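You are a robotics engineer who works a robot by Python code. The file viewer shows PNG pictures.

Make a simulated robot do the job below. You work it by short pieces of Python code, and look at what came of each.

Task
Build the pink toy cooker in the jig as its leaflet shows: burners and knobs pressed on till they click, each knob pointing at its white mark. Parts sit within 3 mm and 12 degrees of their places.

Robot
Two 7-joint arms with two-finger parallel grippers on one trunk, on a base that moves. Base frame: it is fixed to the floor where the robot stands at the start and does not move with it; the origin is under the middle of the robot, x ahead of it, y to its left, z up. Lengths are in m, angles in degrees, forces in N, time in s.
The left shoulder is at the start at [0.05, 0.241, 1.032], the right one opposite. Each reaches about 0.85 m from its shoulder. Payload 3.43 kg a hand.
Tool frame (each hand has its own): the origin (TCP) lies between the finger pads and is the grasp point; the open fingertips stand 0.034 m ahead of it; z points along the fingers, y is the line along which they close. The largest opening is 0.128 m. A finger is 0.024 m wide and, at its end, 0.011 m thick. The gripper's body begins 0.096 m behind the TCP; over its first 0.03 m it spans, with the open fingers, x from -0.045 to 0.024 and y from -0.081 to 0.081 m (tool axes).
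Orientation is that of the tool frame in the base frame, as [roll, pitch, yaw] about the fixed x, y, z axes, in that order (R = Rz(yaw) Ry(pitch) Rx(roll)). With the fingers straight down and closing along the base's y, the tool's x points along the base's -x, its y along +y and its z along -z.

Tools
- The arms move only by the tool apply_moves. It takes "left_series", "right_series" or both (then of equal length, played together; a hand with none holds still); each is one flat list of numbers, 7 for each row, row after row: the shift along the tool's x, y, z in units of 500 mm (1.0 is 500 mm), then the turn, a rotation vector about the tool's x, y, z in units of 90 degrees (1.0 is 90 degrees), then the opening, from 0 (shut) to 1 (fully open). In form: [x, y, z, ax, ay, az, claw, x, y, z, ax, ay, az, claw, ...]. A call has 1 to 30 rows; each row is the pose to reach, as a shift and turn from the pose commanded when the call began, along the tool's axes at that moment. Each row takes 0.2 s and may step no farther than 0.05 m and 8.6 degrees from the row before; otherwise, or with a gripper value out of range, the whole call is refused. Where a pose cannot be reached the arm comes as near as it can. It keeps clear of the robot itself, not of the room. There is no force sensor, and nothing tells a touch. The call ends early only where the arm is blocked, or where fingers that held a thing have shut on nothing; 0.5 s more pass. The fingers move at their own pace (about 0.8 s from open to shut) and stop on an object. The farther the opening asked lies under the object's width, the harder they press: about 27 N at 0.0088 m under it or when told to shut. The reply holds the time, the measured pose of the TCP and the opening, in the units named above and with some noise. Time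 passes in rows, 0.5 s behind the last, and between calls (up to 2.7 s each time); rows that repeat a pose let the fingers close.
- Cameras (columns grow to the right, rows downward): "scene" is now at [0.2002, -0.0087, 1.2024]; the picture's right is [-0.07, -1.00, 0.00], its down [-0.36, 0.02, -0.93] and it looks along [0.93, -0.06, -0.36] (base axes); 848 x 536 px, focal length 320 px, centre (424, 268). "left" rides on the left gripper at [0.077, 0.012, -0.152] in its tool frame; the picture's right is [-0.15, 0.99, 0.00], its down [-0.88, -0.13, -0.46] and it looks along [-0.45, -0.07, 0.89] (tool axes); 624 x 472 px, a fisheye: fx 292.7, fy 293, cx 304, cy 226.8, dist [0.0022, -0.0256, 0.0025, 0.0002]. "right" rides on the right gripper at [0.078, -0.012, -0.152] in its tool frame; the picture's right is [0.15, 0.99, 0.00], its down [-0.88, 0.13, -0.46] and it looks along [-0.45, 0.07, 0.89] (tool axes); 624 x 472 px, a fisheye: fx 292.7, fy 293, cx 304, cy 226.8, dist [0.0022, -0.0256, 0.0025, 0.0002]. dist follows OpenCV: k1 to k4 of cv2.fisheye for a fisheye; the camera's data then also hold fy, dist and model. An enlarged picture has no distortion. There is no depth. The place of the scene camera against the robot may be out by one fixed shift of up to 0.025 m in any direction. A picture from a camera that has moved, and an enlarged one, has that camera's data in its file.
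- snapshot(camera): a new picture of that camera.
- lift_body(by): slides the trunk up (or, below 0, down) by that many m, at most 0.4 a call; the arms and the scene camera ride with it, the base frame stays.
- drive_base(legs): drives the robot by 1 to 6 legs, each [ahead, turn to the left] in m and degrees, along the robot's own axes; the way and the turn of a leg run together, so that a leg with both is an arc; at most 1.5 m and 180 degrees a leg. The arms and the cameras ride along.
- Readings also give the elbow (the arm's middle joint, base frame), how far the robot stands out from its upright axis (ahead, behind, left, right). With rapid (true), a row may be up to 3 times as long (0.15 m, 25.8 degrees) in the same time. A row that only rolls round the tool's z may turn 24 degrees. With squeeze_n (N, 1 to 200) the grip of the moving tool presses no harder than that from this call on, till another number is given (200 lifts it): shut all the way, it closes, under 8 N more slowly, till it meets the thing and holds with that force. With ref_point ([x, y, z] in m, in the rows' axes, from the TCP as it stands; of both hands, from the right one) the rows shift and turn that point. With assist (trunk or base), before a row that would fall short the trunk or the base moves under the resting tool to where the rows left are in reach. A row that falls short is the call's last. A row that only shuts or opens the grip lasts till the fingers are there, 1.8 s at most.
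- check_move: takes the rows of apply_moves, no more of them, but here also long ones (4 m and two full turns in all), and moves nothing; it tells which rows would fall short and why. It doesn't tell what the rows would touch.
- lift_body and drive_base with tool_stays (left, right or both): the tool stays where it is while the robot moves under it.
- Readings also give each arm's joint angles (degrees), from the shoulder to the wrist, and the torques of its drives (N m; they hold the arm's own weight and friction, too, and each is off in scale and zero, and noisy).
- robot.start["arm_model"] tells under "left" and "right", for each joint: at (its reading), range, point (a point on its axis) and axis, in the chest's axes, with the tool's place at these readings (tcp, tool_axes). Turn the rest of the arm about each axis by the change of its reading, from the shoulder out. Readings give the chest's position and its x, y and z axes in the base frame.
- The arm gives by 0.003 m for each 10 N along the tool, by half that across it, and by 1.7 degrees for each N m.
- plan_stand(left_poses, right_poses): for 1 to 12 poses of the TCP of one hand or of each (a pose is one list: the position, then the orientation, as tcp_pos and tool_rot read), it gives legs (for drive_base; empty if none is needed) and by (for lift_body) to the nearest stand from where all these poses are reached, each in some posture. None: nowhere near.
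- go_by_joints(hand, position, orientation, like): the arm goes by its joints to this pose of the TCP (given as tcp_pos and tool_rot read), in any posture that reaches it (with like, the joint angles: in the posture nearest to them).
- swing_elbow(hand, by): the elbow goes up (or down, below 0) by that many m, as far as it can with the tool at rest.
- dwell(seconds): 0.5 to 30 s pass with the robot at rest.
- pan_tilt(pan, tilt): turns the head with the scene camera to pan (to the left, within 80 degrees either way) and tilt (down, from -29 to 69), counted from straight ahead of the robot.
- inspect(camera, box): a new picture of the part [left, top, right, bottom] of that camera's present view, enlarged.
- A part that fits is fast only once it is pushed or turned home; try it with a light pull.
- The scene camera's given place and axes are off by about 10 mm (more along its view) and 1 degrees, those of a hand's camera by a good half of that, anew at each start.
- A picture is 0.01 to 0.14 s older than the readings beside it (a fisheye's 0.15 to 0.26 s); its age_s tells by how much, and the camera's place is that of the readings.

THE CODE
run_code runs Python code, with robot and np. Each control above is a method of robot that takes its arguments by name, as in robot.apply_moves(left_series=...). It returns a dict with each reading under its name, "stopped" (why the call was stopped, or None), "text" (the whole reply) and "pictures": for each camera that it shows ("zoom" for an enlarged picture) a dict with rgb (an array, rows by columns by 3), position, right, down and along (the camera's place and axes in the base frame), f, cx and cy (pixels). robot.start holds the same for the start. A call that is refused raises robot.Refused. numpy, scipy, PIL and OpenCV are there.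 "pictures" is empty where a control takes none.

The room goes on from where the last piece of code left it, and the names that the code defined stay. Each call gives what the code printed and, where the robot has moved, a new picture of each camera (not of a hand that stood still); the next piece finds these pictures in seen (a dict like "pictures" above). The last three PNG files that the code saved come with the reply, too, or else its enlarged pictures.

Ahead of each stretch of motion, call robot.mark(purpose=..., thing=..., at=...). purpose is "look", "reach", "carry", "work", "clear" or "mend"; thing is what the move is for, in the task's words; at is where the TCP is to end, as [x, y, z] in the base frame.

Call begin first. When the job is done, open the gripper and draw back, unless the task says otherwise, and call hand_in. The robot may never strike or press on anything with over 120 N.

Request:
begin()

```text
The code runs in /workdir/runs/start0.
time: 0.0
left_tcp_pos: [0.4184, 0.1403, 1.08]
left_tool_rot: [180.0, 0.0, -179.9]
left_gripper_width: 0.128
left_joint angles: [121.3, 29.2, -80.6, 85.4, -62.3, 115.2, -115.1]
left_joint torques: [8.87, -1.27, 4.02, -1.7, 0.04, 0.02, -0.02]
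left_elbow: [0.2898, 0.3761, 1.1786]
right_tcp_pos: [0.3913, -0.203, 1.1006]
right_tool_rot: [179.9, 0.0, 180.0]
right_gripper_width: 0.1278
right_joint angles: [131.7, 39.3, -89.8, 90.0, -55.3, 115.2, -121.3]
right_joint torques: [10.32, -2.43, 5.89, -2.64, 0.01, -0.1, 0.01]
right_elbow: [0.237, -0.418, 1.2006]
trunk travel left (down, up): [-0.203, 0.198]
robot x, y, heading: [-0.001, -0.0006, 0.1]
stands out: [0.463, 0.28, 0.442, 0.484]
chest position: [0.0013, 0.0003, 1.0318]
chest axes: [[1.0, 0.0, 0.0], [0.0, 1.0, 0.0], [0.0, 0.0, 1.0]]
head pan, tilt: [-3.8, 20.9]
at 0 s; pictures: scene, right, left
```

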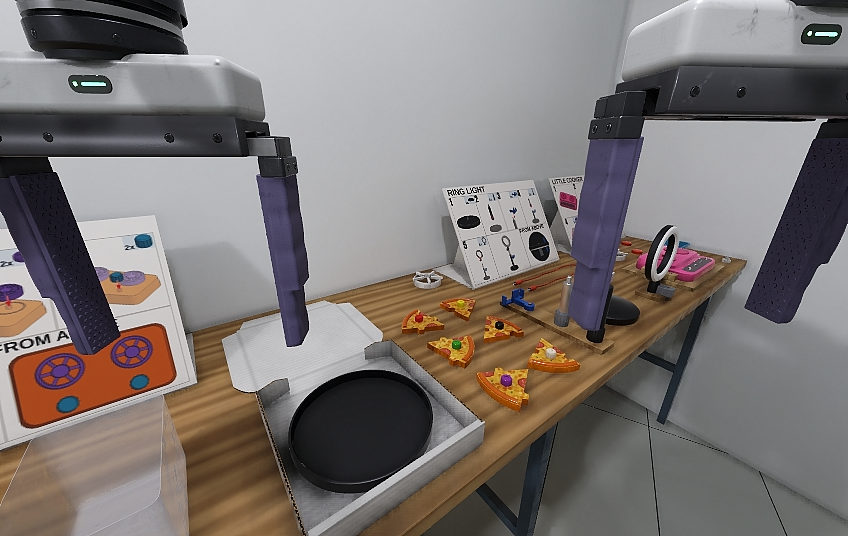

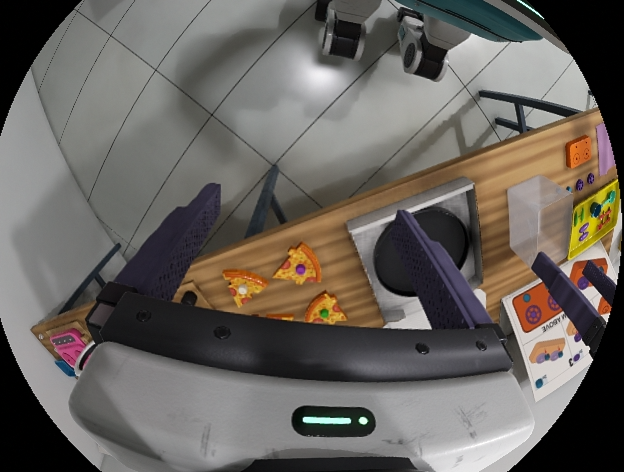

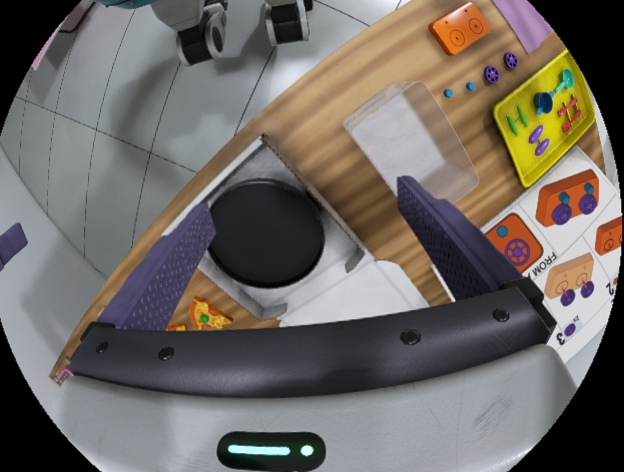

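```python
import numpy as np, cv2
from PIL import Image
s=robot.start
print(s.keys())
for k,p in s['pictures'].items():
    print(k,{kk:vv for kk,vv in p.items() if kk!='rgb'})
print(s['arm_model'])
r=robot.inspect(camera='scene',box=[530,160,770,320])
print(r['text'])
Image.fromarray(r['pictures']['zoom']['rgb']).save('z1.png')
```

```text
dict_keys(['stopped', 'text', 'time', 'left_tcp_pos', 'left_tool_rot', 'left_gripper_width', 'left_joint angles', 'left_joint torques', 'left_elbow', 'right_tcp_pos', 'right_tool_rot', 'right_gripper_width', 'right_joint angles', 'right_joint torques', 'right_elbow', 'trunk travel left (down, up)', 'robot x, y, heading', 'stands out', 'chest position', 'chest axes', 'head pan, tilt', 'pictures', 'arm_model'])
scene {'position': array([ 0.2002, -0.0087,  1.2024]), 'right': array([-0.0669, -0.9978,  0.    ]), 'down': array([-0.3566,  0.0239, -0.934 ]), 'along': array([ 0.9319, -0.0625, -0.3574]), 'f': 320.2, 'cx': 424.0, 'cy': 268.0, 'age_s': 0.019}
right {'position': array([ 0.3132, -0.2151,  1.2542]), 'right': array([-1.467e-01,  9.891e-01, -8.000e-04]), 'down': array([0.8802, 0.131 , 0.4562]), 'along': array([ 0.4513,  0.0662, -0.8899]), 'f': 292.7, 'cx': 304.0, 'cy': 226.8, 'fy': 293.0, 'dist': array([ 0.0022, -0.0256,  0.0025,  0.0002]), 'model': 'fisheye', 'age_s': 0.23}
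left {'position': array([0.341 , 0.1531, 1.2334]), 'right': array([ 0.1457,  0.9893, -0.0018]), 'down': array([ 0.8801, -0.1287,  0.4571]), 'along': array([ 0.452 , -0.0682, -0.8894]), 'f': 292.7, 'cx': 304.0, 'cy': 226.8, 'fy': 293.0, 'dist': array([ 0.0022, -0.0256,  0.0025,  0.0002]), 'model': 'fisheye', 'age_s': 0.187}
{'left': {'at': [121.3, 29.25, -80.56, 85.42, -62.29, 115.16, -115.11], 'range': [[-66.0, 170.0], [-23.0, 147.0], [-147.0, 147.0], [2.0, 144.0], [-164.0, 164.0], [-115.0, 115.0], [-172.0, 172.0]], 'point': [[0.05, 0.1767, 0.0], [0.05, 0.2411, 0.0], [0.1193, 0.2866, 0.0422], [0.2876, 0.3754, 0.1484], [0.3389, 0.3079, 0.1976], [0.4175, 0.1408, 0.2844], [0.4175, 0.1408, 0.2294]], 'axis': [[0.0, -1.0, 0.0], [-0.5196, 0.0, 0.8544], [-0.7455, -0.4885, -0.4534], [0.581, -0.1432, -0.8012], [-0.3851, 0.8189, -0.4256], [0.905, 0.4255, -0.0001], [-0.0001, 0.0004, 1.0]], 'slides': [False, False, False, False, False, False, False], 'tcp': [0.4175, 0.1407, 0.0484], 'tool_axes': [[-1.0, -0.0012, -0.0001], [-0.0012, 1.0, -0.0004], [0.0001, -0.0004, -1.0]]}, 'right': {'at': [131.74, 39.33, -89.76, 89.98, -55.33, 115.16, -121.3], 'range': [[-66.0, 170.0], [-23.0, 147.0], [-147.0, 147.0], [2.0, 144.0], [-164.0, 164.0], [-115.0, 115.0], [-172.0, 172.0]], 'point': [[0.05, -0.1768, 0.0], [0.05, -0.2412, 0.0], [0.1037, -0.3001, 0.0479], [0.2383, -0.4221, 0.1682], [0.295, -0.3606, 0.2193], [0.3909, -0.2028, 0.306], [0.3909, -0.2028, 0.251]], 'axis': [[0.0, -1.0, 0.0], [0.6658, 0.0, -0.7461], [0.5772, -0.6338, 0.515], [-0.6678, -0.0033, 0.7443], [0.4702, 0.7733, 0.4253], [-0.8544, 0.5196, 0.0], [0.0, 0.0001, -1.0]], 'slides': [False, False, False, False, False, False, False], 'tcp': [0.3909, -0.2028, 0.07], 'tool_axes': [[-1.0, 0.0001, 0.0], [0.0001, 1.0, 0.0001], [0.0, 0.0001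, -1.0]]}}
3.35 times; it has an f, cx and cy of its own
at 0 s; pictures: z1.png
```

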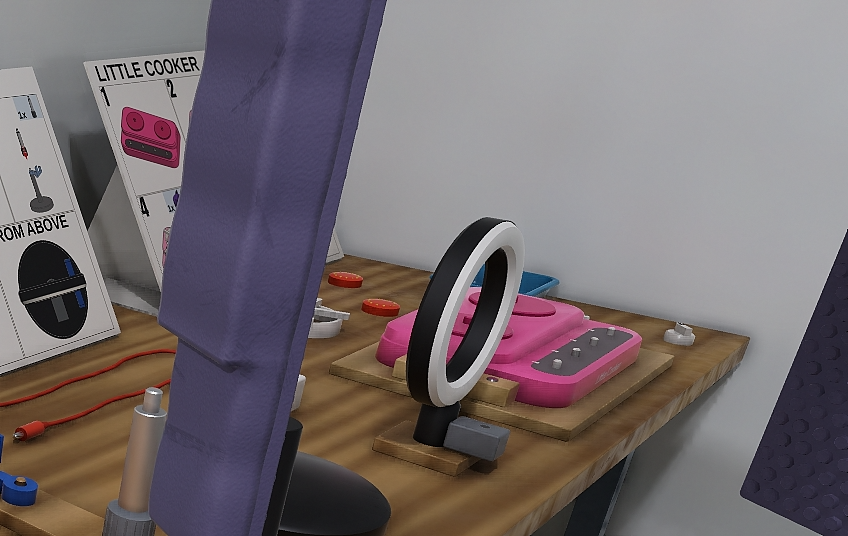

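```python
def ray(p,u,v):
    x=(u-p['cx'])/p['f']; y=(v-p['cy'])/p.get('fy',p['f'])
    if p.get('model')=='fisheye':
        K=np.array([[p['f'],0,p['cx']],[0,p['fy'],p['cy']],[0,0,1]])
        thd=np.hypot(x,y); k=p['dist']; th=thd
        for i in range(30):
            f=th*(1+k[0]*th**2+k[1]*th**4+k[2]*th**6+k[3]*th**8)-thd
            df=1+3*k[0]*th**2+5*k[1]*th**4+7*k[2]*th**6+9*k[3]*th**8
            th-=f/df
        if thd<1e-9: d=np.array([0,0,1.])
        else: d=np.array([np.sin(th)*x/thd,np.sin(th)*y/thd,np.cos(th)])
    else:
        d=np.array([x,y,1.]); d/=np.linalg.norm(d)
    return np.array(p['position'],float), d[0]*np.array(p['right'])+d[1]*np.array(p['down'])+d[2]*np.array(p['along'])
def proj(p,P):
    q=np.array(P,float)-p['position']
    x,y,z=q@p['right'],q@p['down'],q@p['along']
    if p.get('model')=='fisheye':
        r=np.hypot(x,y); th=np.arctan2(r,z); k=p['dist']
        thd=th*(1+k[0]*th**2+k[1]*th**4+k[2]*th**6+k[3]*th**8)
        return np.array([p['cx']+p['f']*thd*x/max(r,1e-12),p['cy']+p['fy']*thd*y/max(r,1e-12)])
    return np.array([p['cx']+p['f']*x/z,p['cy']+p.get('fy',p['f'])*y/z])
def onz(p,u,v,z):
    o,d=ray(p,u,v); return o+d*(z-o[2])/d[2]
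def tri(obs):
    A=np.zeros((3,3));b=np.zeros(3);rs=[]
    for p,u,v in obs:
        o,d=ray(p,u,v); M=np.eye(3)-np.outer(d,d); A+=M;b+=M@o;rs.append((o,d))
    X=np.linalg.solve(A,b)
    return X,[float(np.linalg.norm(np.cross(X-o,d))) for o,d in rs]
np.set_printoptions(precision=4,suppress=True)
P=s['pictures']
print(tri([(P['scene'],507,380),(P['right'],301,269)]))
print(tri([(P['scene'],457,344),(P['right'],326,314),(P['left'],204,319)]))
print(tri([(P['scene'],551,353),(P['right'],242,289)]))
for z in (0.72,0.75,0.78):
    print(z)
    for uv in [(746,261),(600,388),(420,536),(632,237),(200,330)]:
        print('  ',uv,onz(P['scene'],*uv,z))
    for uv in [(33,326),(200,257),(400,178),(598,109)]:
        print('  r',uv,onz(P['right'],*uv,z))
    for uv in [(50,378),(200,180),(410,0)]:
        print('  l',uv,onz(P['left'],*uv,z))
```

```text
(array([ 0.6085, -0.1746,  0.843 ]), [0.0052935896791820045, 0.005293449729257395])
(array([ 0.7203, -0.1088,  0.8349]), [0.0075454080335762685, 0.007550536662262034, 0.0024067840656788035])
(array([ 0.668 , -0.2748,  0.8472]), [0.005852639284023154, 0.005852442577388739])
0.72
   (746, 261) [ 1.4491 -1.5353  0.72  ]
   (600, 388) [ 0.7195 -0.4192  0.72  ]
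   (420, 536) [ 0.4688 -0.0214  0.72  ]
   (632, 237) [ 1.8679 -1.297   0.72  ]
   (200, 330) [1.0155 0.565  0.72  ]
  r (33, 326) [ 1.2701 -1.3262  0.72  ]
  r (200, 257) [ 0.6953 -0.3983  0.72  ]
  r (400, 178) [ 0.4494 -0.004   0.72  ]
  r (598, 109) [0.0978 0.5828 0.72  ]
  l (50, 378) [ 1.3773 -1.5172  0.72  ]
  l (200, 180) [ 0.4735 -0.0686  0.72  ]
  l (410, 0) [0.1879 0.3621 0.72  ]
0.75
   (746, 261) [ 1.3714 -1.4404  0.75  ]
   (600, 388) [ 0.6872 -0.3937  0.75  ]
   (420, 536) [ 0.4521 -0.0206  0.75  ]
   (632, 237) [ 1.7642 -1.2169  0.75  ]
   (200, 330) [0.9648 0.5293 0.75  ]
  r (33, 326) [ 1.2164 -1.2638  0.75  ]
  r (200, 257) [ 0.6739 -0.388   0.75  ]
  r (400, 178) [ 0.4418 -0.0158  0.75  ]
  r (598, 109) [0.1099 0.538  0.75  ]
  l (50, 378) [ 1.3168 -1.4196  0.75  ]
  l (200, 180) [ 0.4658 -0.0557  0.75  ]
  l (410, 0) [0.1969 0.3499 0.75  ]
0.78
   (746, 261) [ 1.2938 -1.3455  0.78  ]
   (600, 388) [ 0.6549 -0.3681  0.78  ]
   (420, 536) [ 0.4354 -0.0198  0.78  ]
   (632, 237) [ 1.6605 -1.1368  0.78  ]
   (200, 330) [0.9141 0.4937 0.78  ]
  r (33, 326) [ 1.1626 -1.2014  0.78  ]
  r (200, 257) [ 0.6524 -0.3777  0.78  ]
  r (400, 178) [ 0.4341 -0.0277  0.78  ]
  r (598, 109) [0.122  0.4932 0.78  ]
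  l (50, 378) [ 1.2562 -1.322   0.78  ]
  l (200, 180) [ 0.458  -0.0427  0.78  ]
  l (410, 0) [0.2058 0.3377 0.78  ]
at 0 s; pictures: none, as the robot has not moved
```

```python
robot.mark(purpose="look",thing="pink toy cooker and the way to it",at=[0.391,-0.203,1.10])
r=robot.pan_tilt(pan=-62,tilt=28)
print(r['text'])
```

```text
time: 1.7
left_tcp_pos: [0.4184, 0.1403, 1.08]
left_tool_rot: [180.0, 0.0, -179.9]
left_gripper_width: 0.128
left_joint angles: [121.3, 29.2, -80.6, 85.4, -62.3, 115.2, -115.1]
left_joint torques: [8.87, -1.4, 4.28, -1.55, 0.02, 0.01, 0.0]
left_elbow: [0.2898, 0.3761, 1.1786]
right_tcp_pos: [0.3913, -0.203, 1.1006]
right_tool_rot: [179.9, 0.0, 180.0]
right_gripper_width: 0.1278
right_joint angles: [131.7, 39.3, -89.8, 90.0, -55.3, 115.2, -121.3]
right_joint torques: [10.27, -2.45, 5.82, -2.66, 0.01, -0.1, 0.02]
right_elbow: [0.237, -0.418, 1.2006]
trunk travel left (down, up): [-0.203, 0.198]
robot x, y, heading: [-0.001, -0.0006, 0.1]
stands out: [0.463, 0.28, 0.442, 0.484]
chest position: [0.0013, 0.0003, 1.0318]
chest axes: [[1.0, 0.0, 0.0], [0.0, 1.0, 0.0], [0.0, 0.0, 1.0]]
head pan, tilt: [-62.1, 27.9]
at 2 s; pictures: scene
```

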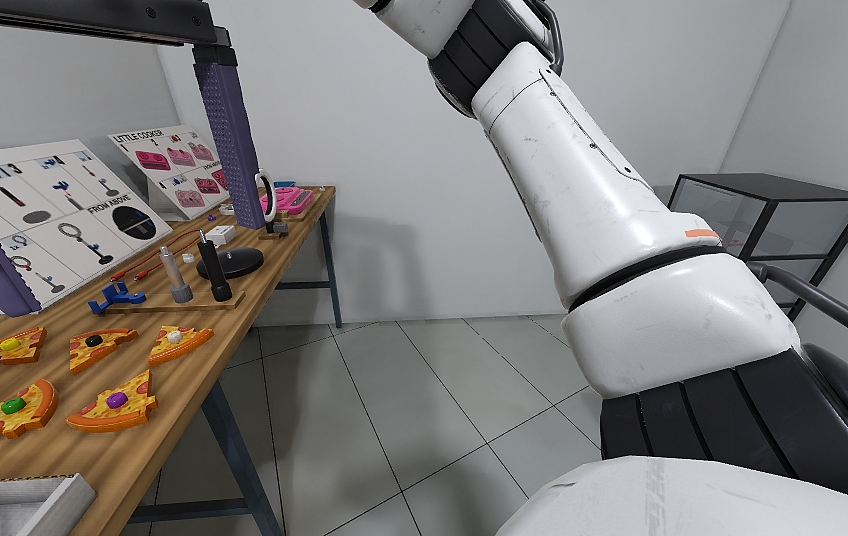

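```python
p=seen['scene']; S1=p
print({kk:vv for kk,vv in p.items() if kk!='rgb'})
for uv in [(256,327),(340,323),(450,318),(560,314),(339,328)]:
    print('floor',uv,onz(p,*uv,0))
print('corner',tri([(P['scene'],746,261),(p,336,186),(P['right'],33,326)]))
for z in (0.80,0.82):
  for uv in [(336,186),(280,270),(220,358),(95,530),(285,200),(180,220)]:
    print(z,uv,onz(p,*uv,z))
r=robot.inspect(camera='scene',box=[95,115,255,230])
Image.fromarray(r['pictures']['zoom']['rgb']).save('z1.png')
r=robot.inspect(camera='scene',box=[190,160,350,260])
Image.fromarray(r['pictures']['zoom']['rgb']).save('z2.png')
```

```text
{'position': array([ 0.1293, -0.1119,  1.1867]), 'right': array([-0.8836, -0.4682,  0.    ]), 'down': array([-0.2192,  0.4137, -0.8836]), 'along': array([ 0.4137, -0.7808, -0.4682]), 'f': 320.2, 'cx': 424.0, 'cy': 268.0, 'age_s': 0.039}
floor (256, 327) [ 1.7032 -0.975   0.    ]
floor (340, 323) [ 1.2928 -1.2353  0.    ]
floor (450, 318) [ 0.7317 -1.5884  0.    ]
floor (560, 314) [ 0.1431 -1.9468  0.    ]
floor (339, 328) [ 1.2662 -1.196   0.    ]
corner (array([ 0.9711, -0.9799,  0.8974]), [0.018314003946899, 0.020447306469521916, 0.01008617301202059])
0.8 (336, 186) [ 1.2685 -1.3237  0.8   ]
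0.8 (280, 270) [ 0.7903 -0.5753  0.8   ]
0.8 (220, 358) [ 0.6231 -0.3095  0.8   ]
0.8 (95, 530) [ 0.5001 -0.0993  0.8   ]
0.8 (285, 200) [ 1.2924 -1.0291  0.8   ]
0.8 (180, 220) [ 1.4192 -0.6717  0.8   ]
0.82 (336, 186) [ 1.2096 -1.261   0.82  ]
0.82 (280, 270) [ 0.7561 -0.5513  0.82  ]
0.82 (220, 358) [ 0.5976 -0.2993  0.82  ]
0.82 (95, 530) [ 0.4809 -0.1     0.82  ]
0.82 (285, 200) [ 1.2322 -0.9816  0.82  ]
0.82 (180, 220) [ 1.3524 -0.6428  0.82  ]
at 2 s; pictures: z1.png, z2.png
```

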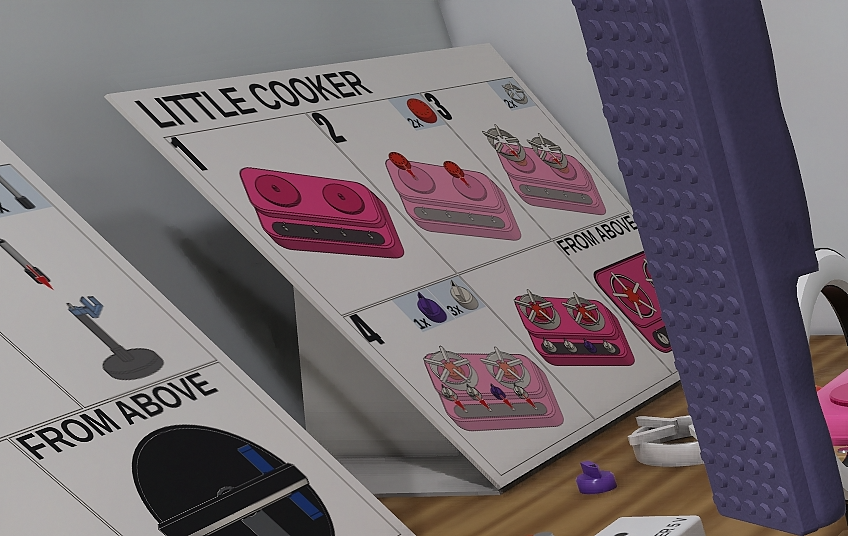

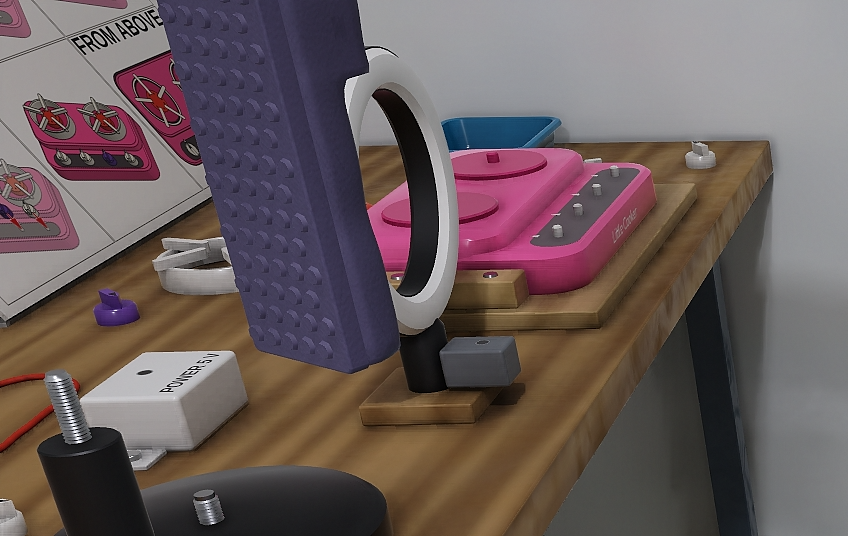

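```python
def zoom(cam,box,name):
    r=robot.inspect(camera=cam,box=[int(b) for b in box]); z=r['pictures']['zoom']
    Image.fromarray(z['rgb']).save(name); return z
z1=zoom('scene',[60,200,300,350],'z1.png')
z2=zoom('scene',[140,165,250,225],'z2.png')
Image.fromarray(P['scene']['rgb']).crop((380,230,540,330)).resize((960,600),Image.LANCZOS).save('z3.png')
print(onz(P['scene'],427,280,0.835), onz(S1,189,258,0.83), onz(S1,212,218,0.83))
```

```text
[ 1.0596 -0.0751  0.835 ] [ 0.9948 -0.4763  0.83  ] [ 1.2451 -0.6902  0.83  ]
at 2 s; pictures: z1.png, z2.png, z3.png
```

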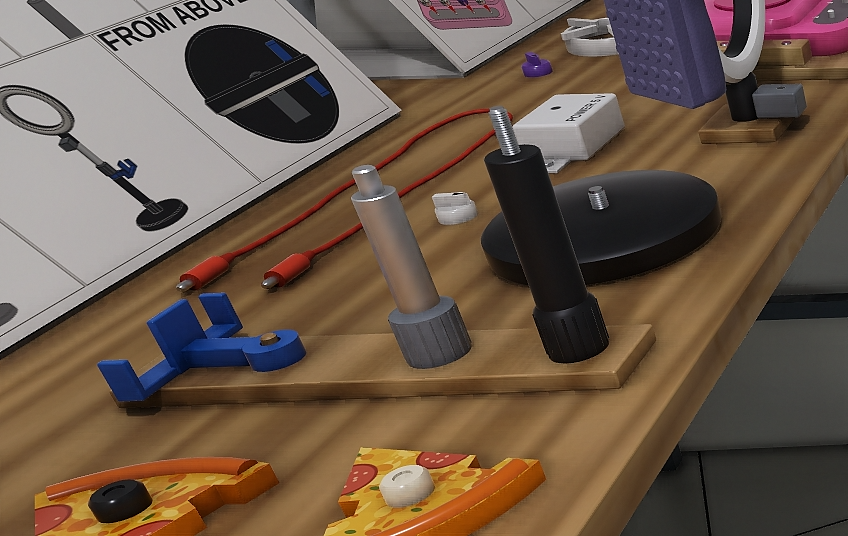

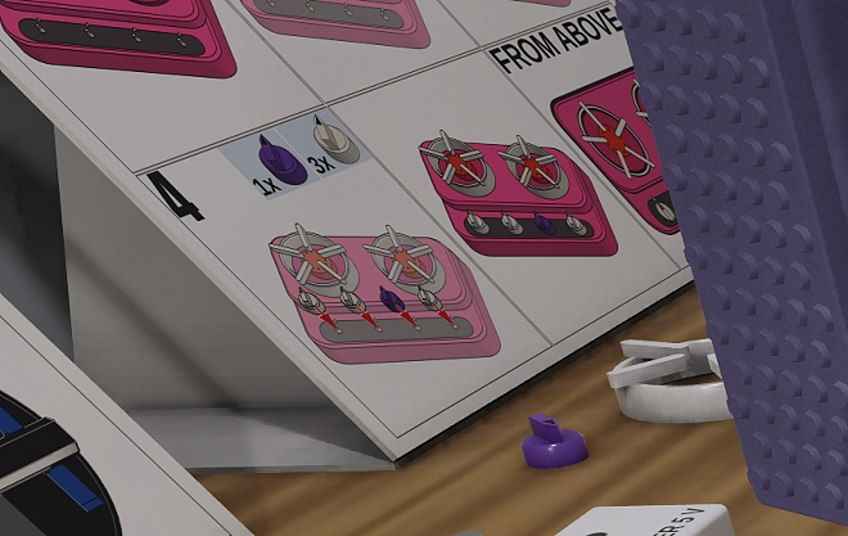

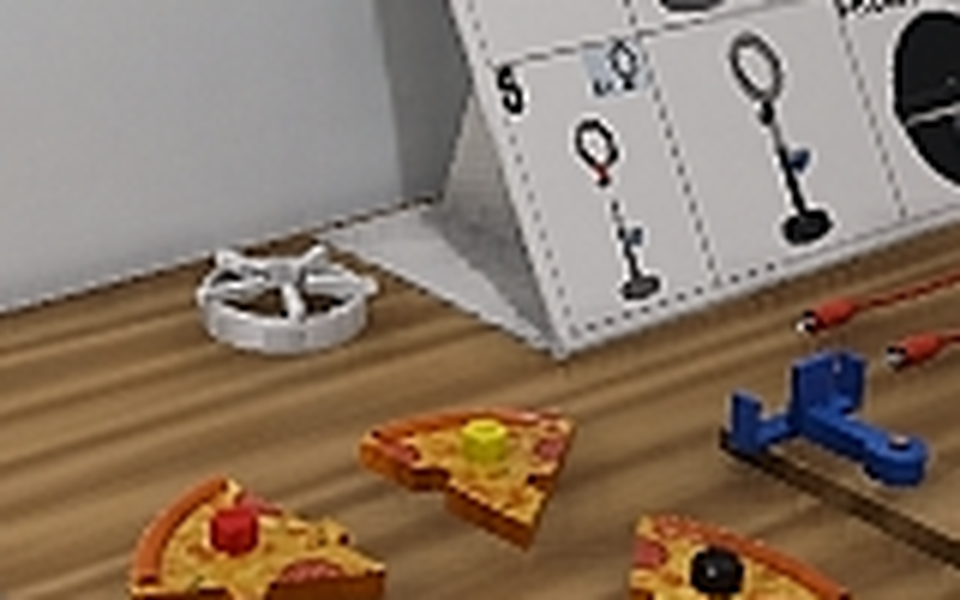

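```python
N=np.array([0.848,0.529,0]);N/=np.linalg.norm(N);T=np.array([N[1],-N[0],0])
def tn(X): X=np.array(X); return np.array([X@T,X@N,X[2]])
def W(t,n,z): return T*t+N*n+np.array([0,0,z])
for uv in [(343,50),(425,70)]: print('caster',onz(P['right'],*uv,0.04))
for uv in [(197,55),(287,35)]: print('caster',onz(P['left'],*uv,0.04))
for uv in [(277,166),(481,94),(497,121),(120,244)]: print('leg',tn(onz(P['right'],*uv,0.0)))
print(tn(onz(S1,339,328,0)))
Image.fromarray(P['right']['rgb']).resize((1248,944),Image.LANCZOS).save('z1.png')
Image.fromarray(P['left']['rgb']).resize((1248,944),Image.LANCZOS).save('z2.png')
g=[1.06,-0.075,0.86]
for yaw in (180,-148,-58,122,32):
    print(yaw,robot.plan_stand(left_poses=[g+[180,0,yaw]])['text'])
c=list(W(1.37,0.46,0.9))
print(robot.plan_stand(right_poses=[c+[180,0,-148]])['text'])
print(robot.plan_stand(left_poses=[c+[180,0,-148]],right_poses=[c+[180,0,-148]])['text'])
```

```text
caster [ 0.1278 -0.0873  0.04  ]
caster [0.1249 0.2684 0.04  ]
caster [ 0.1107 -0.2537  0.04  ]
caster [0.1126 0.118  0.04  ]
leg [0.5948 0.4166 0.    ]
leg [-0.4345  0.4307  0.    ]
leg [-0.4947  0.5842  0.    ]
leg [1.6302 0.4178 0.    ]
[1.685  0.4413 0.    ]
180 legs: [[0.0, -45.0], [0.5303, 0.0], [0.0, -15.0]]
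by: 0.0
-148 legs: [[0.0, -45.0], [0.5303, 0.0], [0.0, -15.0]]
by: 0.0
-58 legs: [[0.0, -45.0], [0.5303, 0.0], [0.0, -15.0]]
by: 0.0
122 legs: [[0.0, -45.0], [0.5303, 0.0], [0.0, -15.0]]
by: 0.0
32 legs: [[0.0, -45.0], [0.5303, 0.0], [0.0, -15.0]]
by: 0.0
legs: [[0.0, -48.4], [0.9031, 0.0], [0.0, 48.4]]
by: 0.1
legs: [[0.0, -53.1], [1.125, 0.0], [0.0, 53.1]]
by: 0.0
at 2 s; pictures: scene, z1.png, z2.png
```

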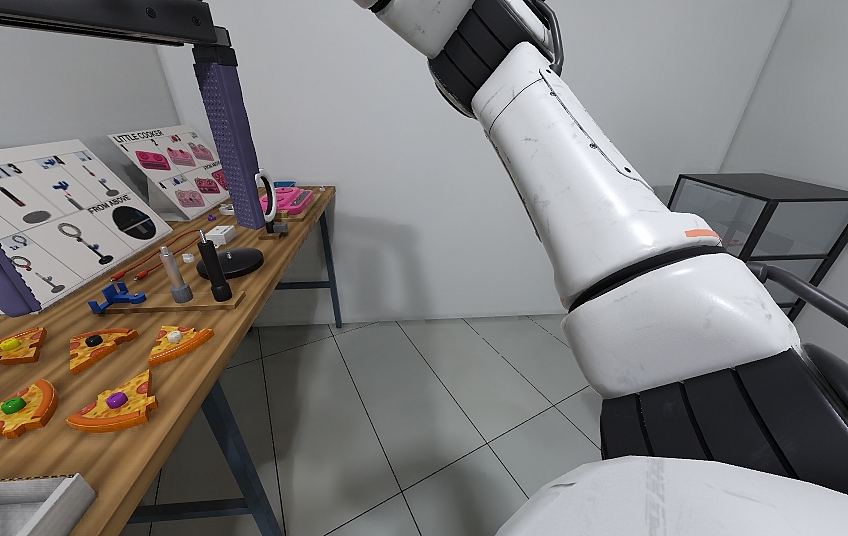

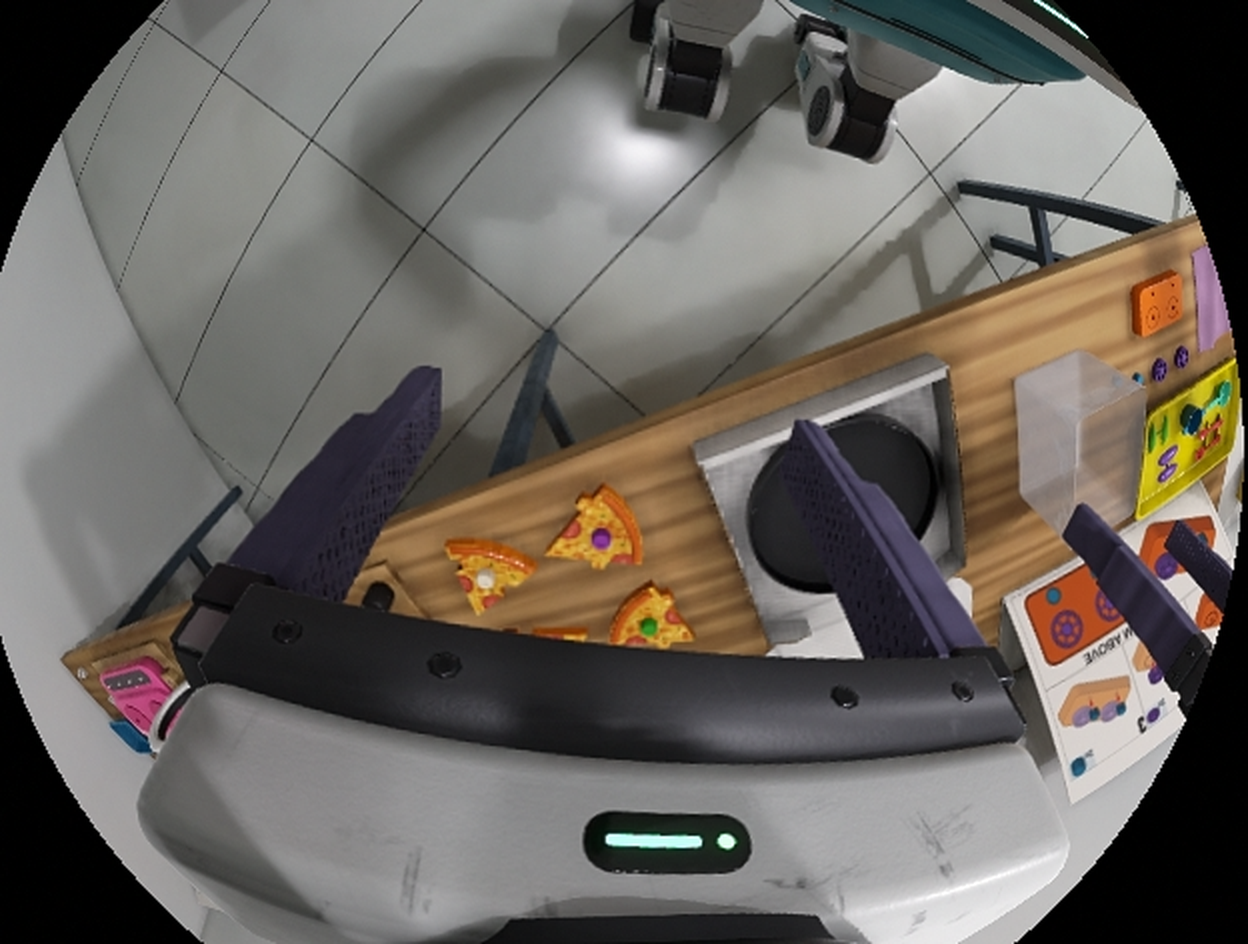

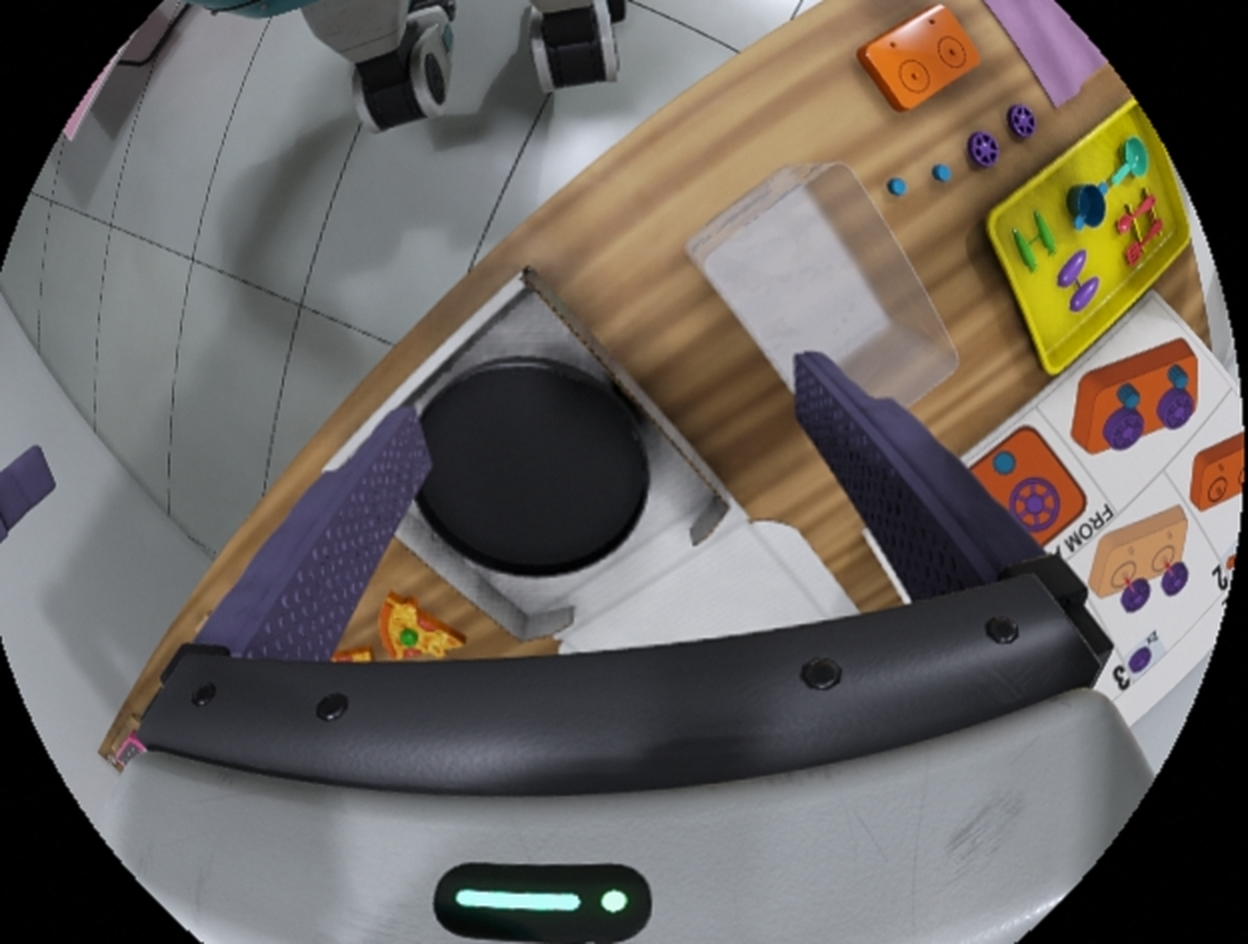

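```python
from scipy.spatial.transform import Rotation as Rot
from scipy.optimize import least_squares
AM=s['arm_model']
def fk(hand,q):
    m=AM[hand]; R=np.eye(3); t=np.zeros(3); pts=[]
    for i in range(7):
        a=np.array(m['axis'][i]); a=a/np.linalg.norm(a); p=np.array(m['point'][i])
        pts.append(R@p+t)
        Ri=Rot.from_rotvec(a*np.radians(q[i]-m['at'][i])).as_matrix()
        t=t+R@(p-Ri@p); R=R@Ri
    return R@np.array(m['tcp'])+t, R@np.array(m['tool_axes']).T, np.array(pts)
def rpy2R(r): return Rot.from_euler('xyz',r,degrees=True).as_matrix()
def R2rpy(R): return Rot.from_matrix(R).as_euler('xyz',degrees=True)
def Rz(a): return Rot.from_euler('z',a,degrees=True).as_matrix()
def ik(hand,pos,R,stand,q0=None,w=0.0003):
    x,y,h,zc=stand; Rb=Rz(h); o=np.array([x,y,zc])
    pc=Rb.T@(np.array(pos)-o); Rc=Rb.T@R
    m=AM[hand]; lo,hi=np.array(m['range']).T
    if q0 is None: q0=np.array(m['at'])
    q0=np.clip(q0,lo+0.5,hi-0.5)
    def f(q):
        p,Rr,_=fk(hand,q)
        return np.r_[(p-pc)*10,Rot.from_matrix(Rr@Rc.T).as_rotvec()*2,(q-q0)*w]
    r=least_squares(f,q0,bounds=(lo,hi))
    p,Rr,pts=fk(hand,r.x)
    return r.x,np.linalg.norm(p-pc),np.degrees(np.linalg.norm(Rot.from_matrix(Rr@Rc.T).as_rotvec())),pts@Rb.T+o
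pts=np.array(AM['left']['point']); print(np.linalg.norm(pts[3]-pts[1]),np.linalg.norm(pts[5]-pts[3]))
for zc in (1.03,1.13,1.2):
    st=tuple(W(0.52,0.11,0)[:2])+(-58,zc)
    for yaw in (122,180,-148):
        q,e,ea,pp=ik('left',[1.06,-0.075,0.86],rpy2R([180,0,yaw]),st)
        print(zc,yaw,q.round(),round(e,4),round(ea,2),tn(pp[3]))
z1=zoom('scene',[262,170,342,220],'z1.png')
```

```text
0.31066510908050166 0.30067785086367765
1.03 122 [ -18.  134.  -84.   73. -164.  -62.  -93.] 0.0 0.03 [0.6356 0.5866 1.2217]
1.03 180 [ 101.  118.  -80.   72. -101.  107. -169.] 0.0 0.0 [0.4446 0.6348 1.01  ]
1.03 -148 [ 102.  118.  -80.   72. -102.  108. -138.] 0.0 0.0 [0.4458 0.635  1.0068]
1.13 122 [ -22.  124.  -78.   74. -164.  -50.  -93.] 0.0 0.03 [0.6339 0.6182 1.2751]
1.13 180 [ 100.  120.  -98.   74.  -95.   89. -168.] 0.0 0.01 [0.4326 0.6285 1.1027]
1.13 -148 [ 101.  120.  -98.   74.  -96.   89. -136.] 0.0 0.01 [0.4327 0.6284 1.1009]
1.2 122 [ -29.  116.  -71.   70. -164.  -44.  -93.] 0.0001 0.04 [0.6318 0.6387 1.2999]
1.2 180 [ 100.  118. -112.   70.  -90.   76. -169.] 0.0 0.01 [0.442  0.6327 1.1699]
1.2 -148 [ 100.  118. -112.   70.  -90.   76. -137.] 0.0 0.01 [0.442  0.6327 1.1699]
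at 2 s; pictures: z1.png
```

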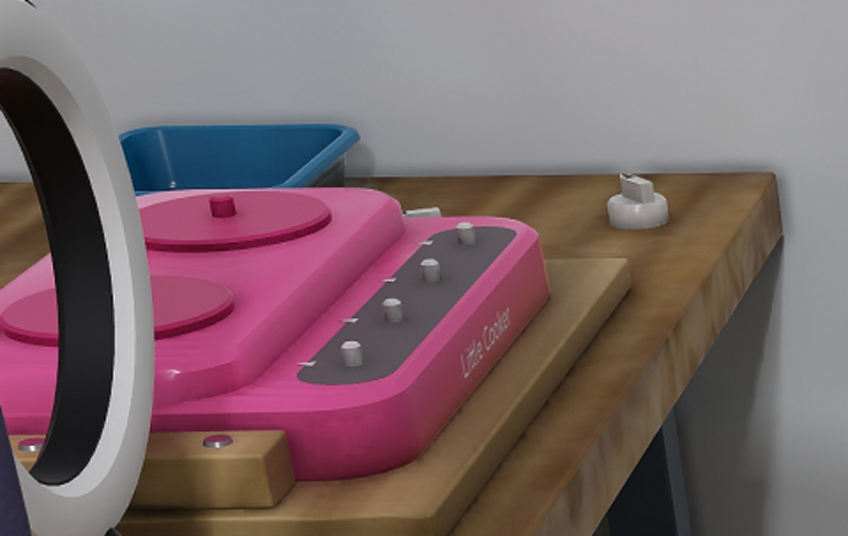

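```python
robot.mark(purpose="reach",thing="white burner grate by the pizza",at=[1.06,-0.075,0.86])
r=robot.lift_body(by=0.16)
print(r['text'])
p=robot.snapshot(camera='scene')['pictures']['scene']; S2=p
uv=proj(p,W(1.5,0.55,0.85)); print(uv)
z1=zoom('scene',[uv[0]-70,uv[1]-40,uv[0]+70,uv[1]+48],'z1.png')
```

```text
time: 4.2
left_tcp_pos: [0.4186, 0.1403, 1.2389]
left_tool_rot: [180.0, 0.0, -179.9]
left_gripper_width: 0.128
left_joint angles: [121.2, 29.4, -80.6, 85.6, -62.3, 115.1, -115.0]
left_joint torques: [9.27, -1.77, 4.28, -1.56, 0.12, 0.15, -0.06]
left_elbow: [0.288, 0.3771, 1.3385]
right_tcp_pos: [0.3907, -0.2023, 1.2598]
right_tool_rot: [179.9, 0.0, 180.0]
right_gripper_width: 0.1278
right_joint angles: [131.7, 39.4, -89.8, 90.1, -55.3, 115.1, -121.2]
right_joint torques: [10.78, -2.85, 6.09, -2.93, 0.1, 0.0, -0.02]
right_elbow: [0.2377, -0.4236, 1.3599]
trunk travel left (down, up): [-0.363, 0.038]
robot x, y, heading: [-0.001, -0.0006, 0.1]
stands out: [0.463, 0.28, 0.443, 0.485]
chest position: [0.001, 0.0009, 1.1908]
chest axes: [[1.0, 0.0, -0.0002], [0.0, 1.0, 0.0], [0.0002, 0.0, 1.0]]
head pan, tilt: [-62.1, 27.9]
[286.4615 228.7178]
at 4 s; pictures: scene, right, left, z1.png
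```

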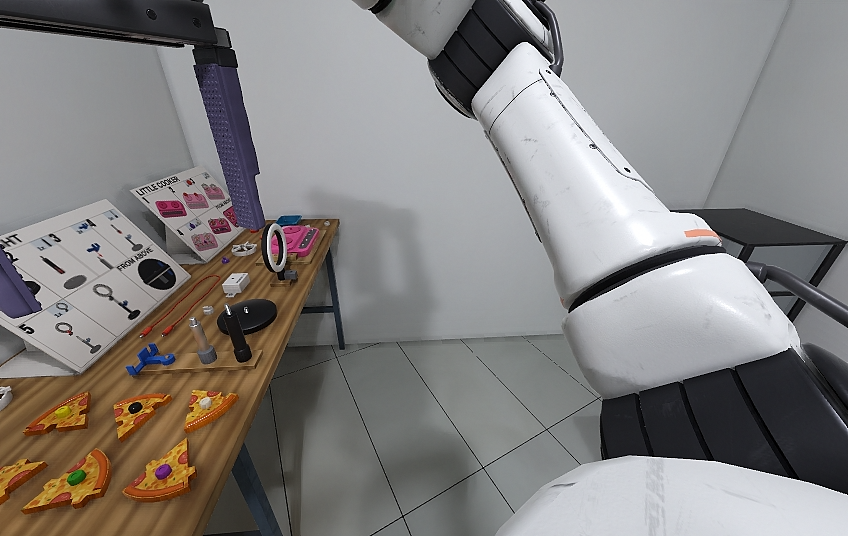

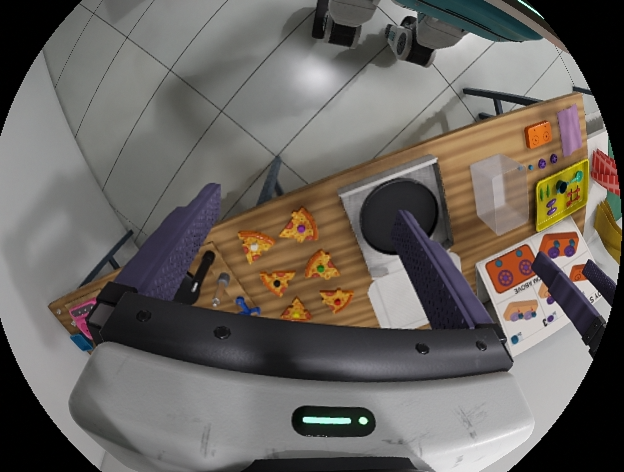

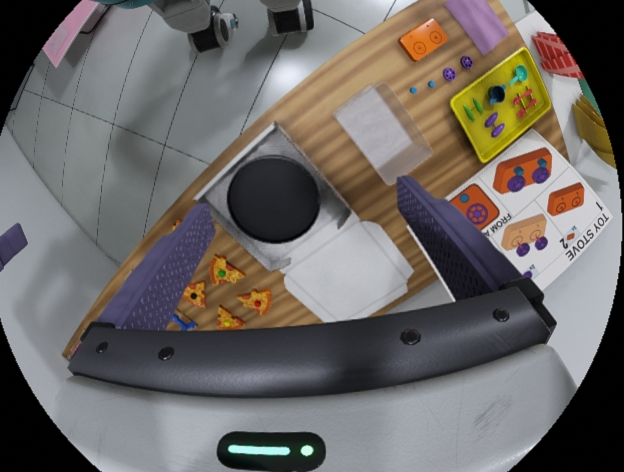

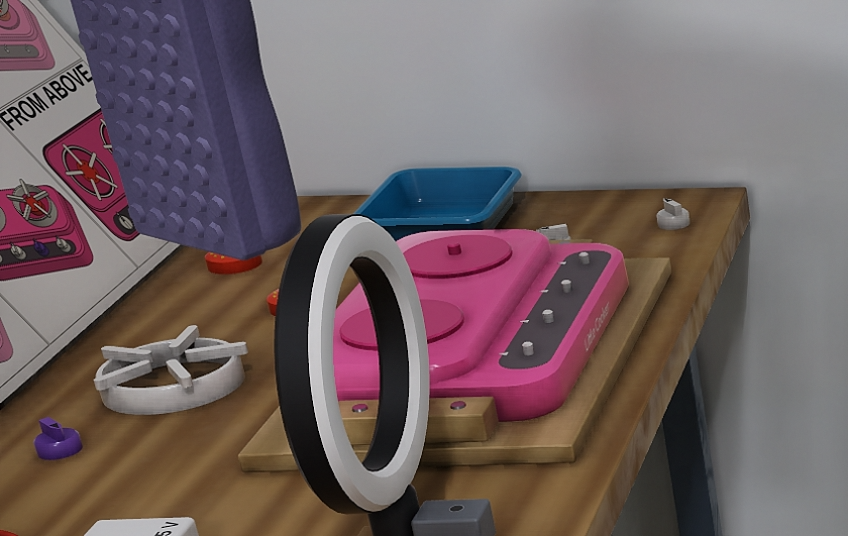

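```python
R2=seen['right'];L2=seen['left']
print(S2['position'],S2['along'])
for nm,obs in dict(purple=[(S1,117,399),(S2,164,471)],black=[(S1,95,340),(S2,135,407)],corner=[(S1,336,186),(S2,339.5,219.5)],leaf=[(S1,17,316),(S2,78,374)],
   purpleR=[(P['right'],301,269),(R2,301,229)],greenR=[(P['right'],326,314),(R2,320,268)],greenL=[(P['left'],204,319),(L2,222,273)]).items():
    X,e=tri(obs); print(nm,X,tn(X),e)
print(tn(onz(S2,205,533,0.815)),tn(onz(S2,290,338,0.815)),tn(onz(S2,339.5,219.5,0.815)))
print(tn(onz(P['scene'],427,284,0.815)), 'leaf corner',tn(onz(P['scene'],473,289,0.815)),'back',tn(onz(P['scene'],380,282,0.815)))
print('leaflet top-left',tn(onz(P['scene'],441,184,1.08)))
```

```text
[ 0.1296 -0.1119  1.3466] [ 0.4135 -0.7808 -0.4683]
purple [ 0.6158 -0.1796  0.8422] [0.4783 0.4275 0.8422] [0.00019100786515873267, 0.00019227627587650427]
black [ 0.7951 -0.2193  0.838 ] [0.6069 0.5586 0.838 ] [0.0008251223102251472, 0.0008256643584686994]
corner [ 1.1591 -1.2046  0.8385] [1.6355 0.3458 0.8385] [0.0020356513781589138, 0.0020347284511532363]
leaf [ 0.9656 -0.1908  0.8542] [0.673  0.7183 0.8542] [0.010235073561261104, 0.010235382750175343]
purpleR [ 0.6178 -0.1763  0.8231] [0.4766 0.4308 0.8231] [0.0008400910635572077, 0.000838174720528535]
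greenR [ 0.7017 -0.1172  0.8458] [0.4709 0.5333 0.8458] [0.0023787851902772345, 0.0023778407673886747]
greenL [ 0.7123 -0.0997  0.8434] [0.4616 0.5516 0.8434] [0.0008962174401146206, 0.0008962099637033128]
[0.4041 0.3374 0.815 ] [0.8134 0.3418 0.815 ] [1.7062 0.362  0.815 ]
[0.6343 0.8724 0.815 ] leaf corner [0.721  0.7659 0.815 ] back [0.5274 0.9681 0.815 ]
leaflet top-left [0.815  1.0394 1.08  ]
at 4 s; pictures: none, as the robot has not moved
```

```python
robot.mark(purpose="reach",thing="white burner grate by the pizza",at=[1.07,-0.075,0.86])
r=robot.drive_base(legs=[[0,-37.4],[0.5315,-20.7]])
print(r['text'])
r=robot.pan_tilt(pan=62,tilt=33)
print(r['robot x, y, heading'])
```

```text
time: 9.2
left_tcp_pos: [0.6929, -0.688, 1.2402]
left_tool_rot: [-180.0, 0.0, 121.4]
left_gripper_width: 0.128
left_joint angles: [121.3, 29.1, -80.5, 85.3, -62.3, 115.2, -115.1]
left_joint torques: [9.02, -0.29, 4.13, -1.43, -0.03, -0.01, 0.06]
left_elbow: [0.8281, -0.4573, 1.3431]
right_tcp_pos: [0.3866, -0.8439, 1.2621]
right_tool_rot: [-180.0, 0.0, 121.4]
right_gripper_width: 0.1278
right_joint angles: [131.7, 39.3, -89.7, 90.0, -55.3, 115.2, -121.3]
right_joint torques: [10.6, -2.31, 5.85, -2.4, -0.07, -0.18, 0.05]
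right_elbow: [0.1191, -0.8288, 1.3586]
trunk travel left (down, up): [-0.363, 0.038]
robot x, y, heading: [0.3563, -0.4053, -58.8]
stands out: [0.462, 0.28, 0.441, 0.484]
chest position: [0.3558, -0.4044, 1.1921]
chest axes: [[0.5201, -0.8541, 0.0005], [0.8541, 0.5201, 0.0], [-0.0002, 0.0005, 1.0]]
head pan, tilt: [-62.1, 27.9]
[0.3566, -0.4057, -58.8]
at 12 s; pictures: scene, right, left
```

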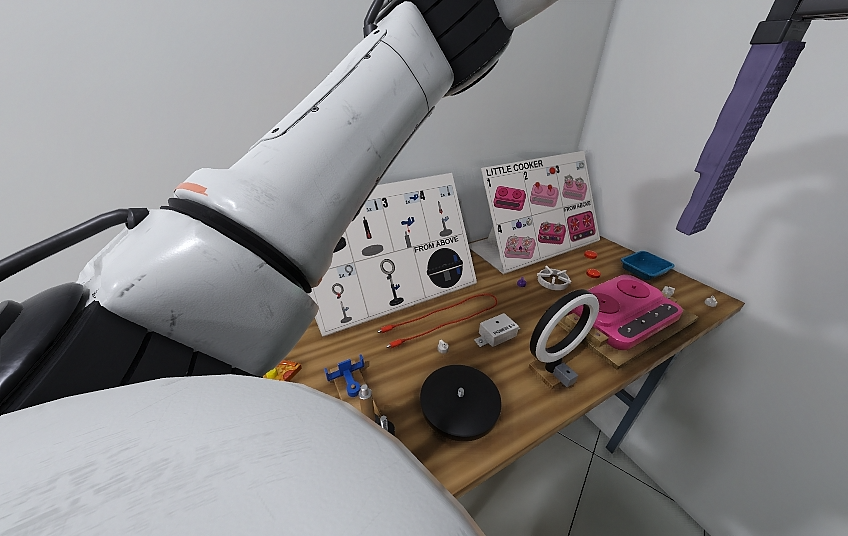

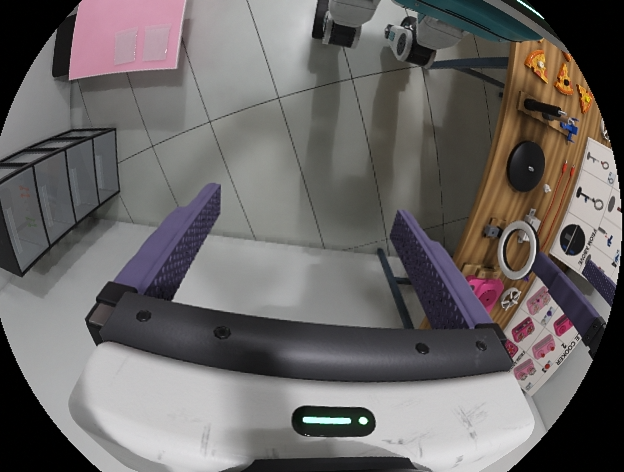

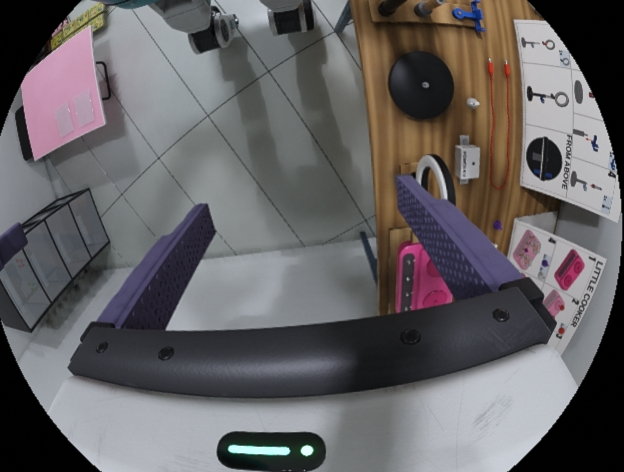

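```python
S3=seen['scene'];R3=seen['right'];L3=seen['left']
z1=zoom('scene',[455,145,655,275],'z1.png')
z2=zoom('scene',[525,195,615,252],'z2.png')
z3=zoom('scene',[510,235,730,375],'z3.png')
```

```text
at 12 s; pictures: z1.png, z2.png, z3.png
```

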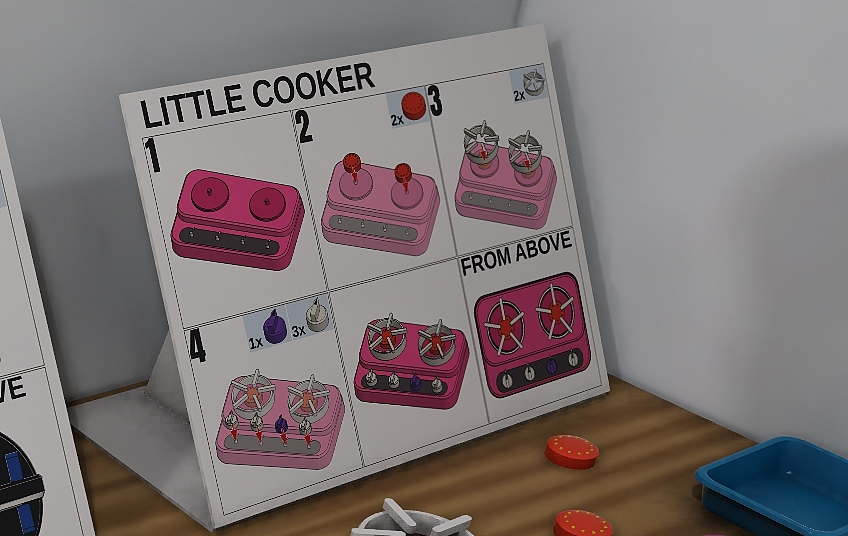

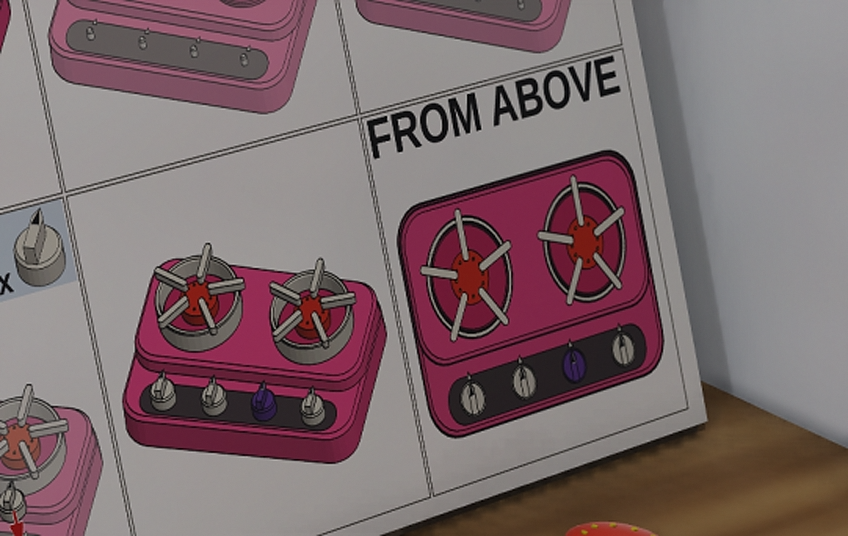

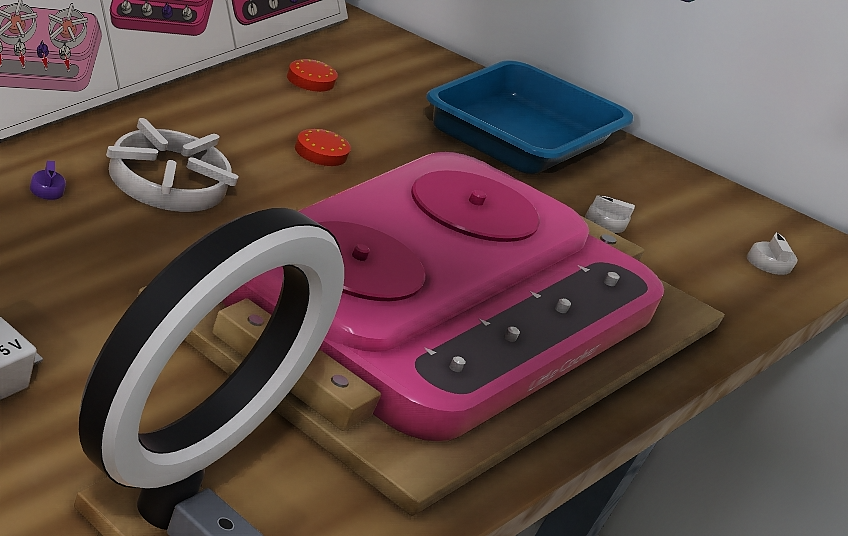

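```python
Z3=z3
zl=zoom('left',[380,10,540,250],'z1.png'); ZL3=zl
print(zl['rgb'].shape,{k:v for k,v in zl.items() if k!='rgb'})
print({k:v for k,v in Z3.items() if k!='rgb'})
print({k:v for k,v in S3.items() if k!='rgb'})
zr=zoom('right',[570,90,624,170],'z2.png'); ZR3=zr
for nm,obs in dict(wk=[(S3,443,346),(L3,473,102),(R3,547,188),(S2,208,311)],pk=[(S3,521.5,283),(L3,497,225),(S2,225,260)],screw=[(S3,461,391),(L3,426,85),(R3,531,169)],
   plug=[(S3,388,347),(L3,491,59)],plug2=[(S3,378,332),(L3,506,61)]).items():
    X,e=tri(obs); print(nm,X,tn(X),np.round(e,4))
```

```text
(624, 624, 3) {'position': array([ 0.6642, -0.6163,  1.3927]), 'right': array([ 0.9212,  0.3889, -0.0008]), 'down': array([ 0.3464, -0.8196,  0.4565]), 'along': array([ 0.1769, -0.4209, -0.8897]), 'f': 277.5, 'cx': 28.7, 'cy': 595.0, 'age_s': 0.166}
{'position': array([ 0.5159, -0.4576,  1.3354]), 'right': array([ 0.0595, -0.9982,  0.    ]), 'down': array([-0.545 , -0.0325, -0.8378]), 'along': array([ 0.8363,  0.0499, -0.546 ]), 'f': 1226.0, 'cx': -326.4, 'cy': 126.3, 'age_s': 0.032}
{'position': array([ 0.5159, -0.4576,  1.3354]), 'right': array([ 0.0595, -0.9982,  0.    ]), 'down': array([-0.545 , -0.0325, -0.8378]), 'along': array([ 0.8363,  0.0499, -0.546 ]), 'f': 320.2, 'cx': 424.0, 'cy': 268.0, 'age_s': 0.032}
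wk [ 0.9955 -0.4746  0.8194] [0.9296 0.5934 0.8194] [0.0072 0.0026 0.0125 0.0074]
pk [ 1.2224 -0.6798  0.8381] [1.2237 0.6774 0.8381] [0.0046 0.0071 0.0048]
screw [ 0.8813 -0.5039  0.8236] [0.894  0.481  0.8236] [0.0069 0.0047 0.0048]
plug [ 0.9958 -0.3522  0.8141] [0.8259 0.6584 0.8141] [0.0016 0.0016]
plug2 [ 1.0384 -0.3244  0.8124] [0.8249 0.7093 0.8124] [0.0044 0.0044]
at 12 s; pictures: z1.png, z2.png
```

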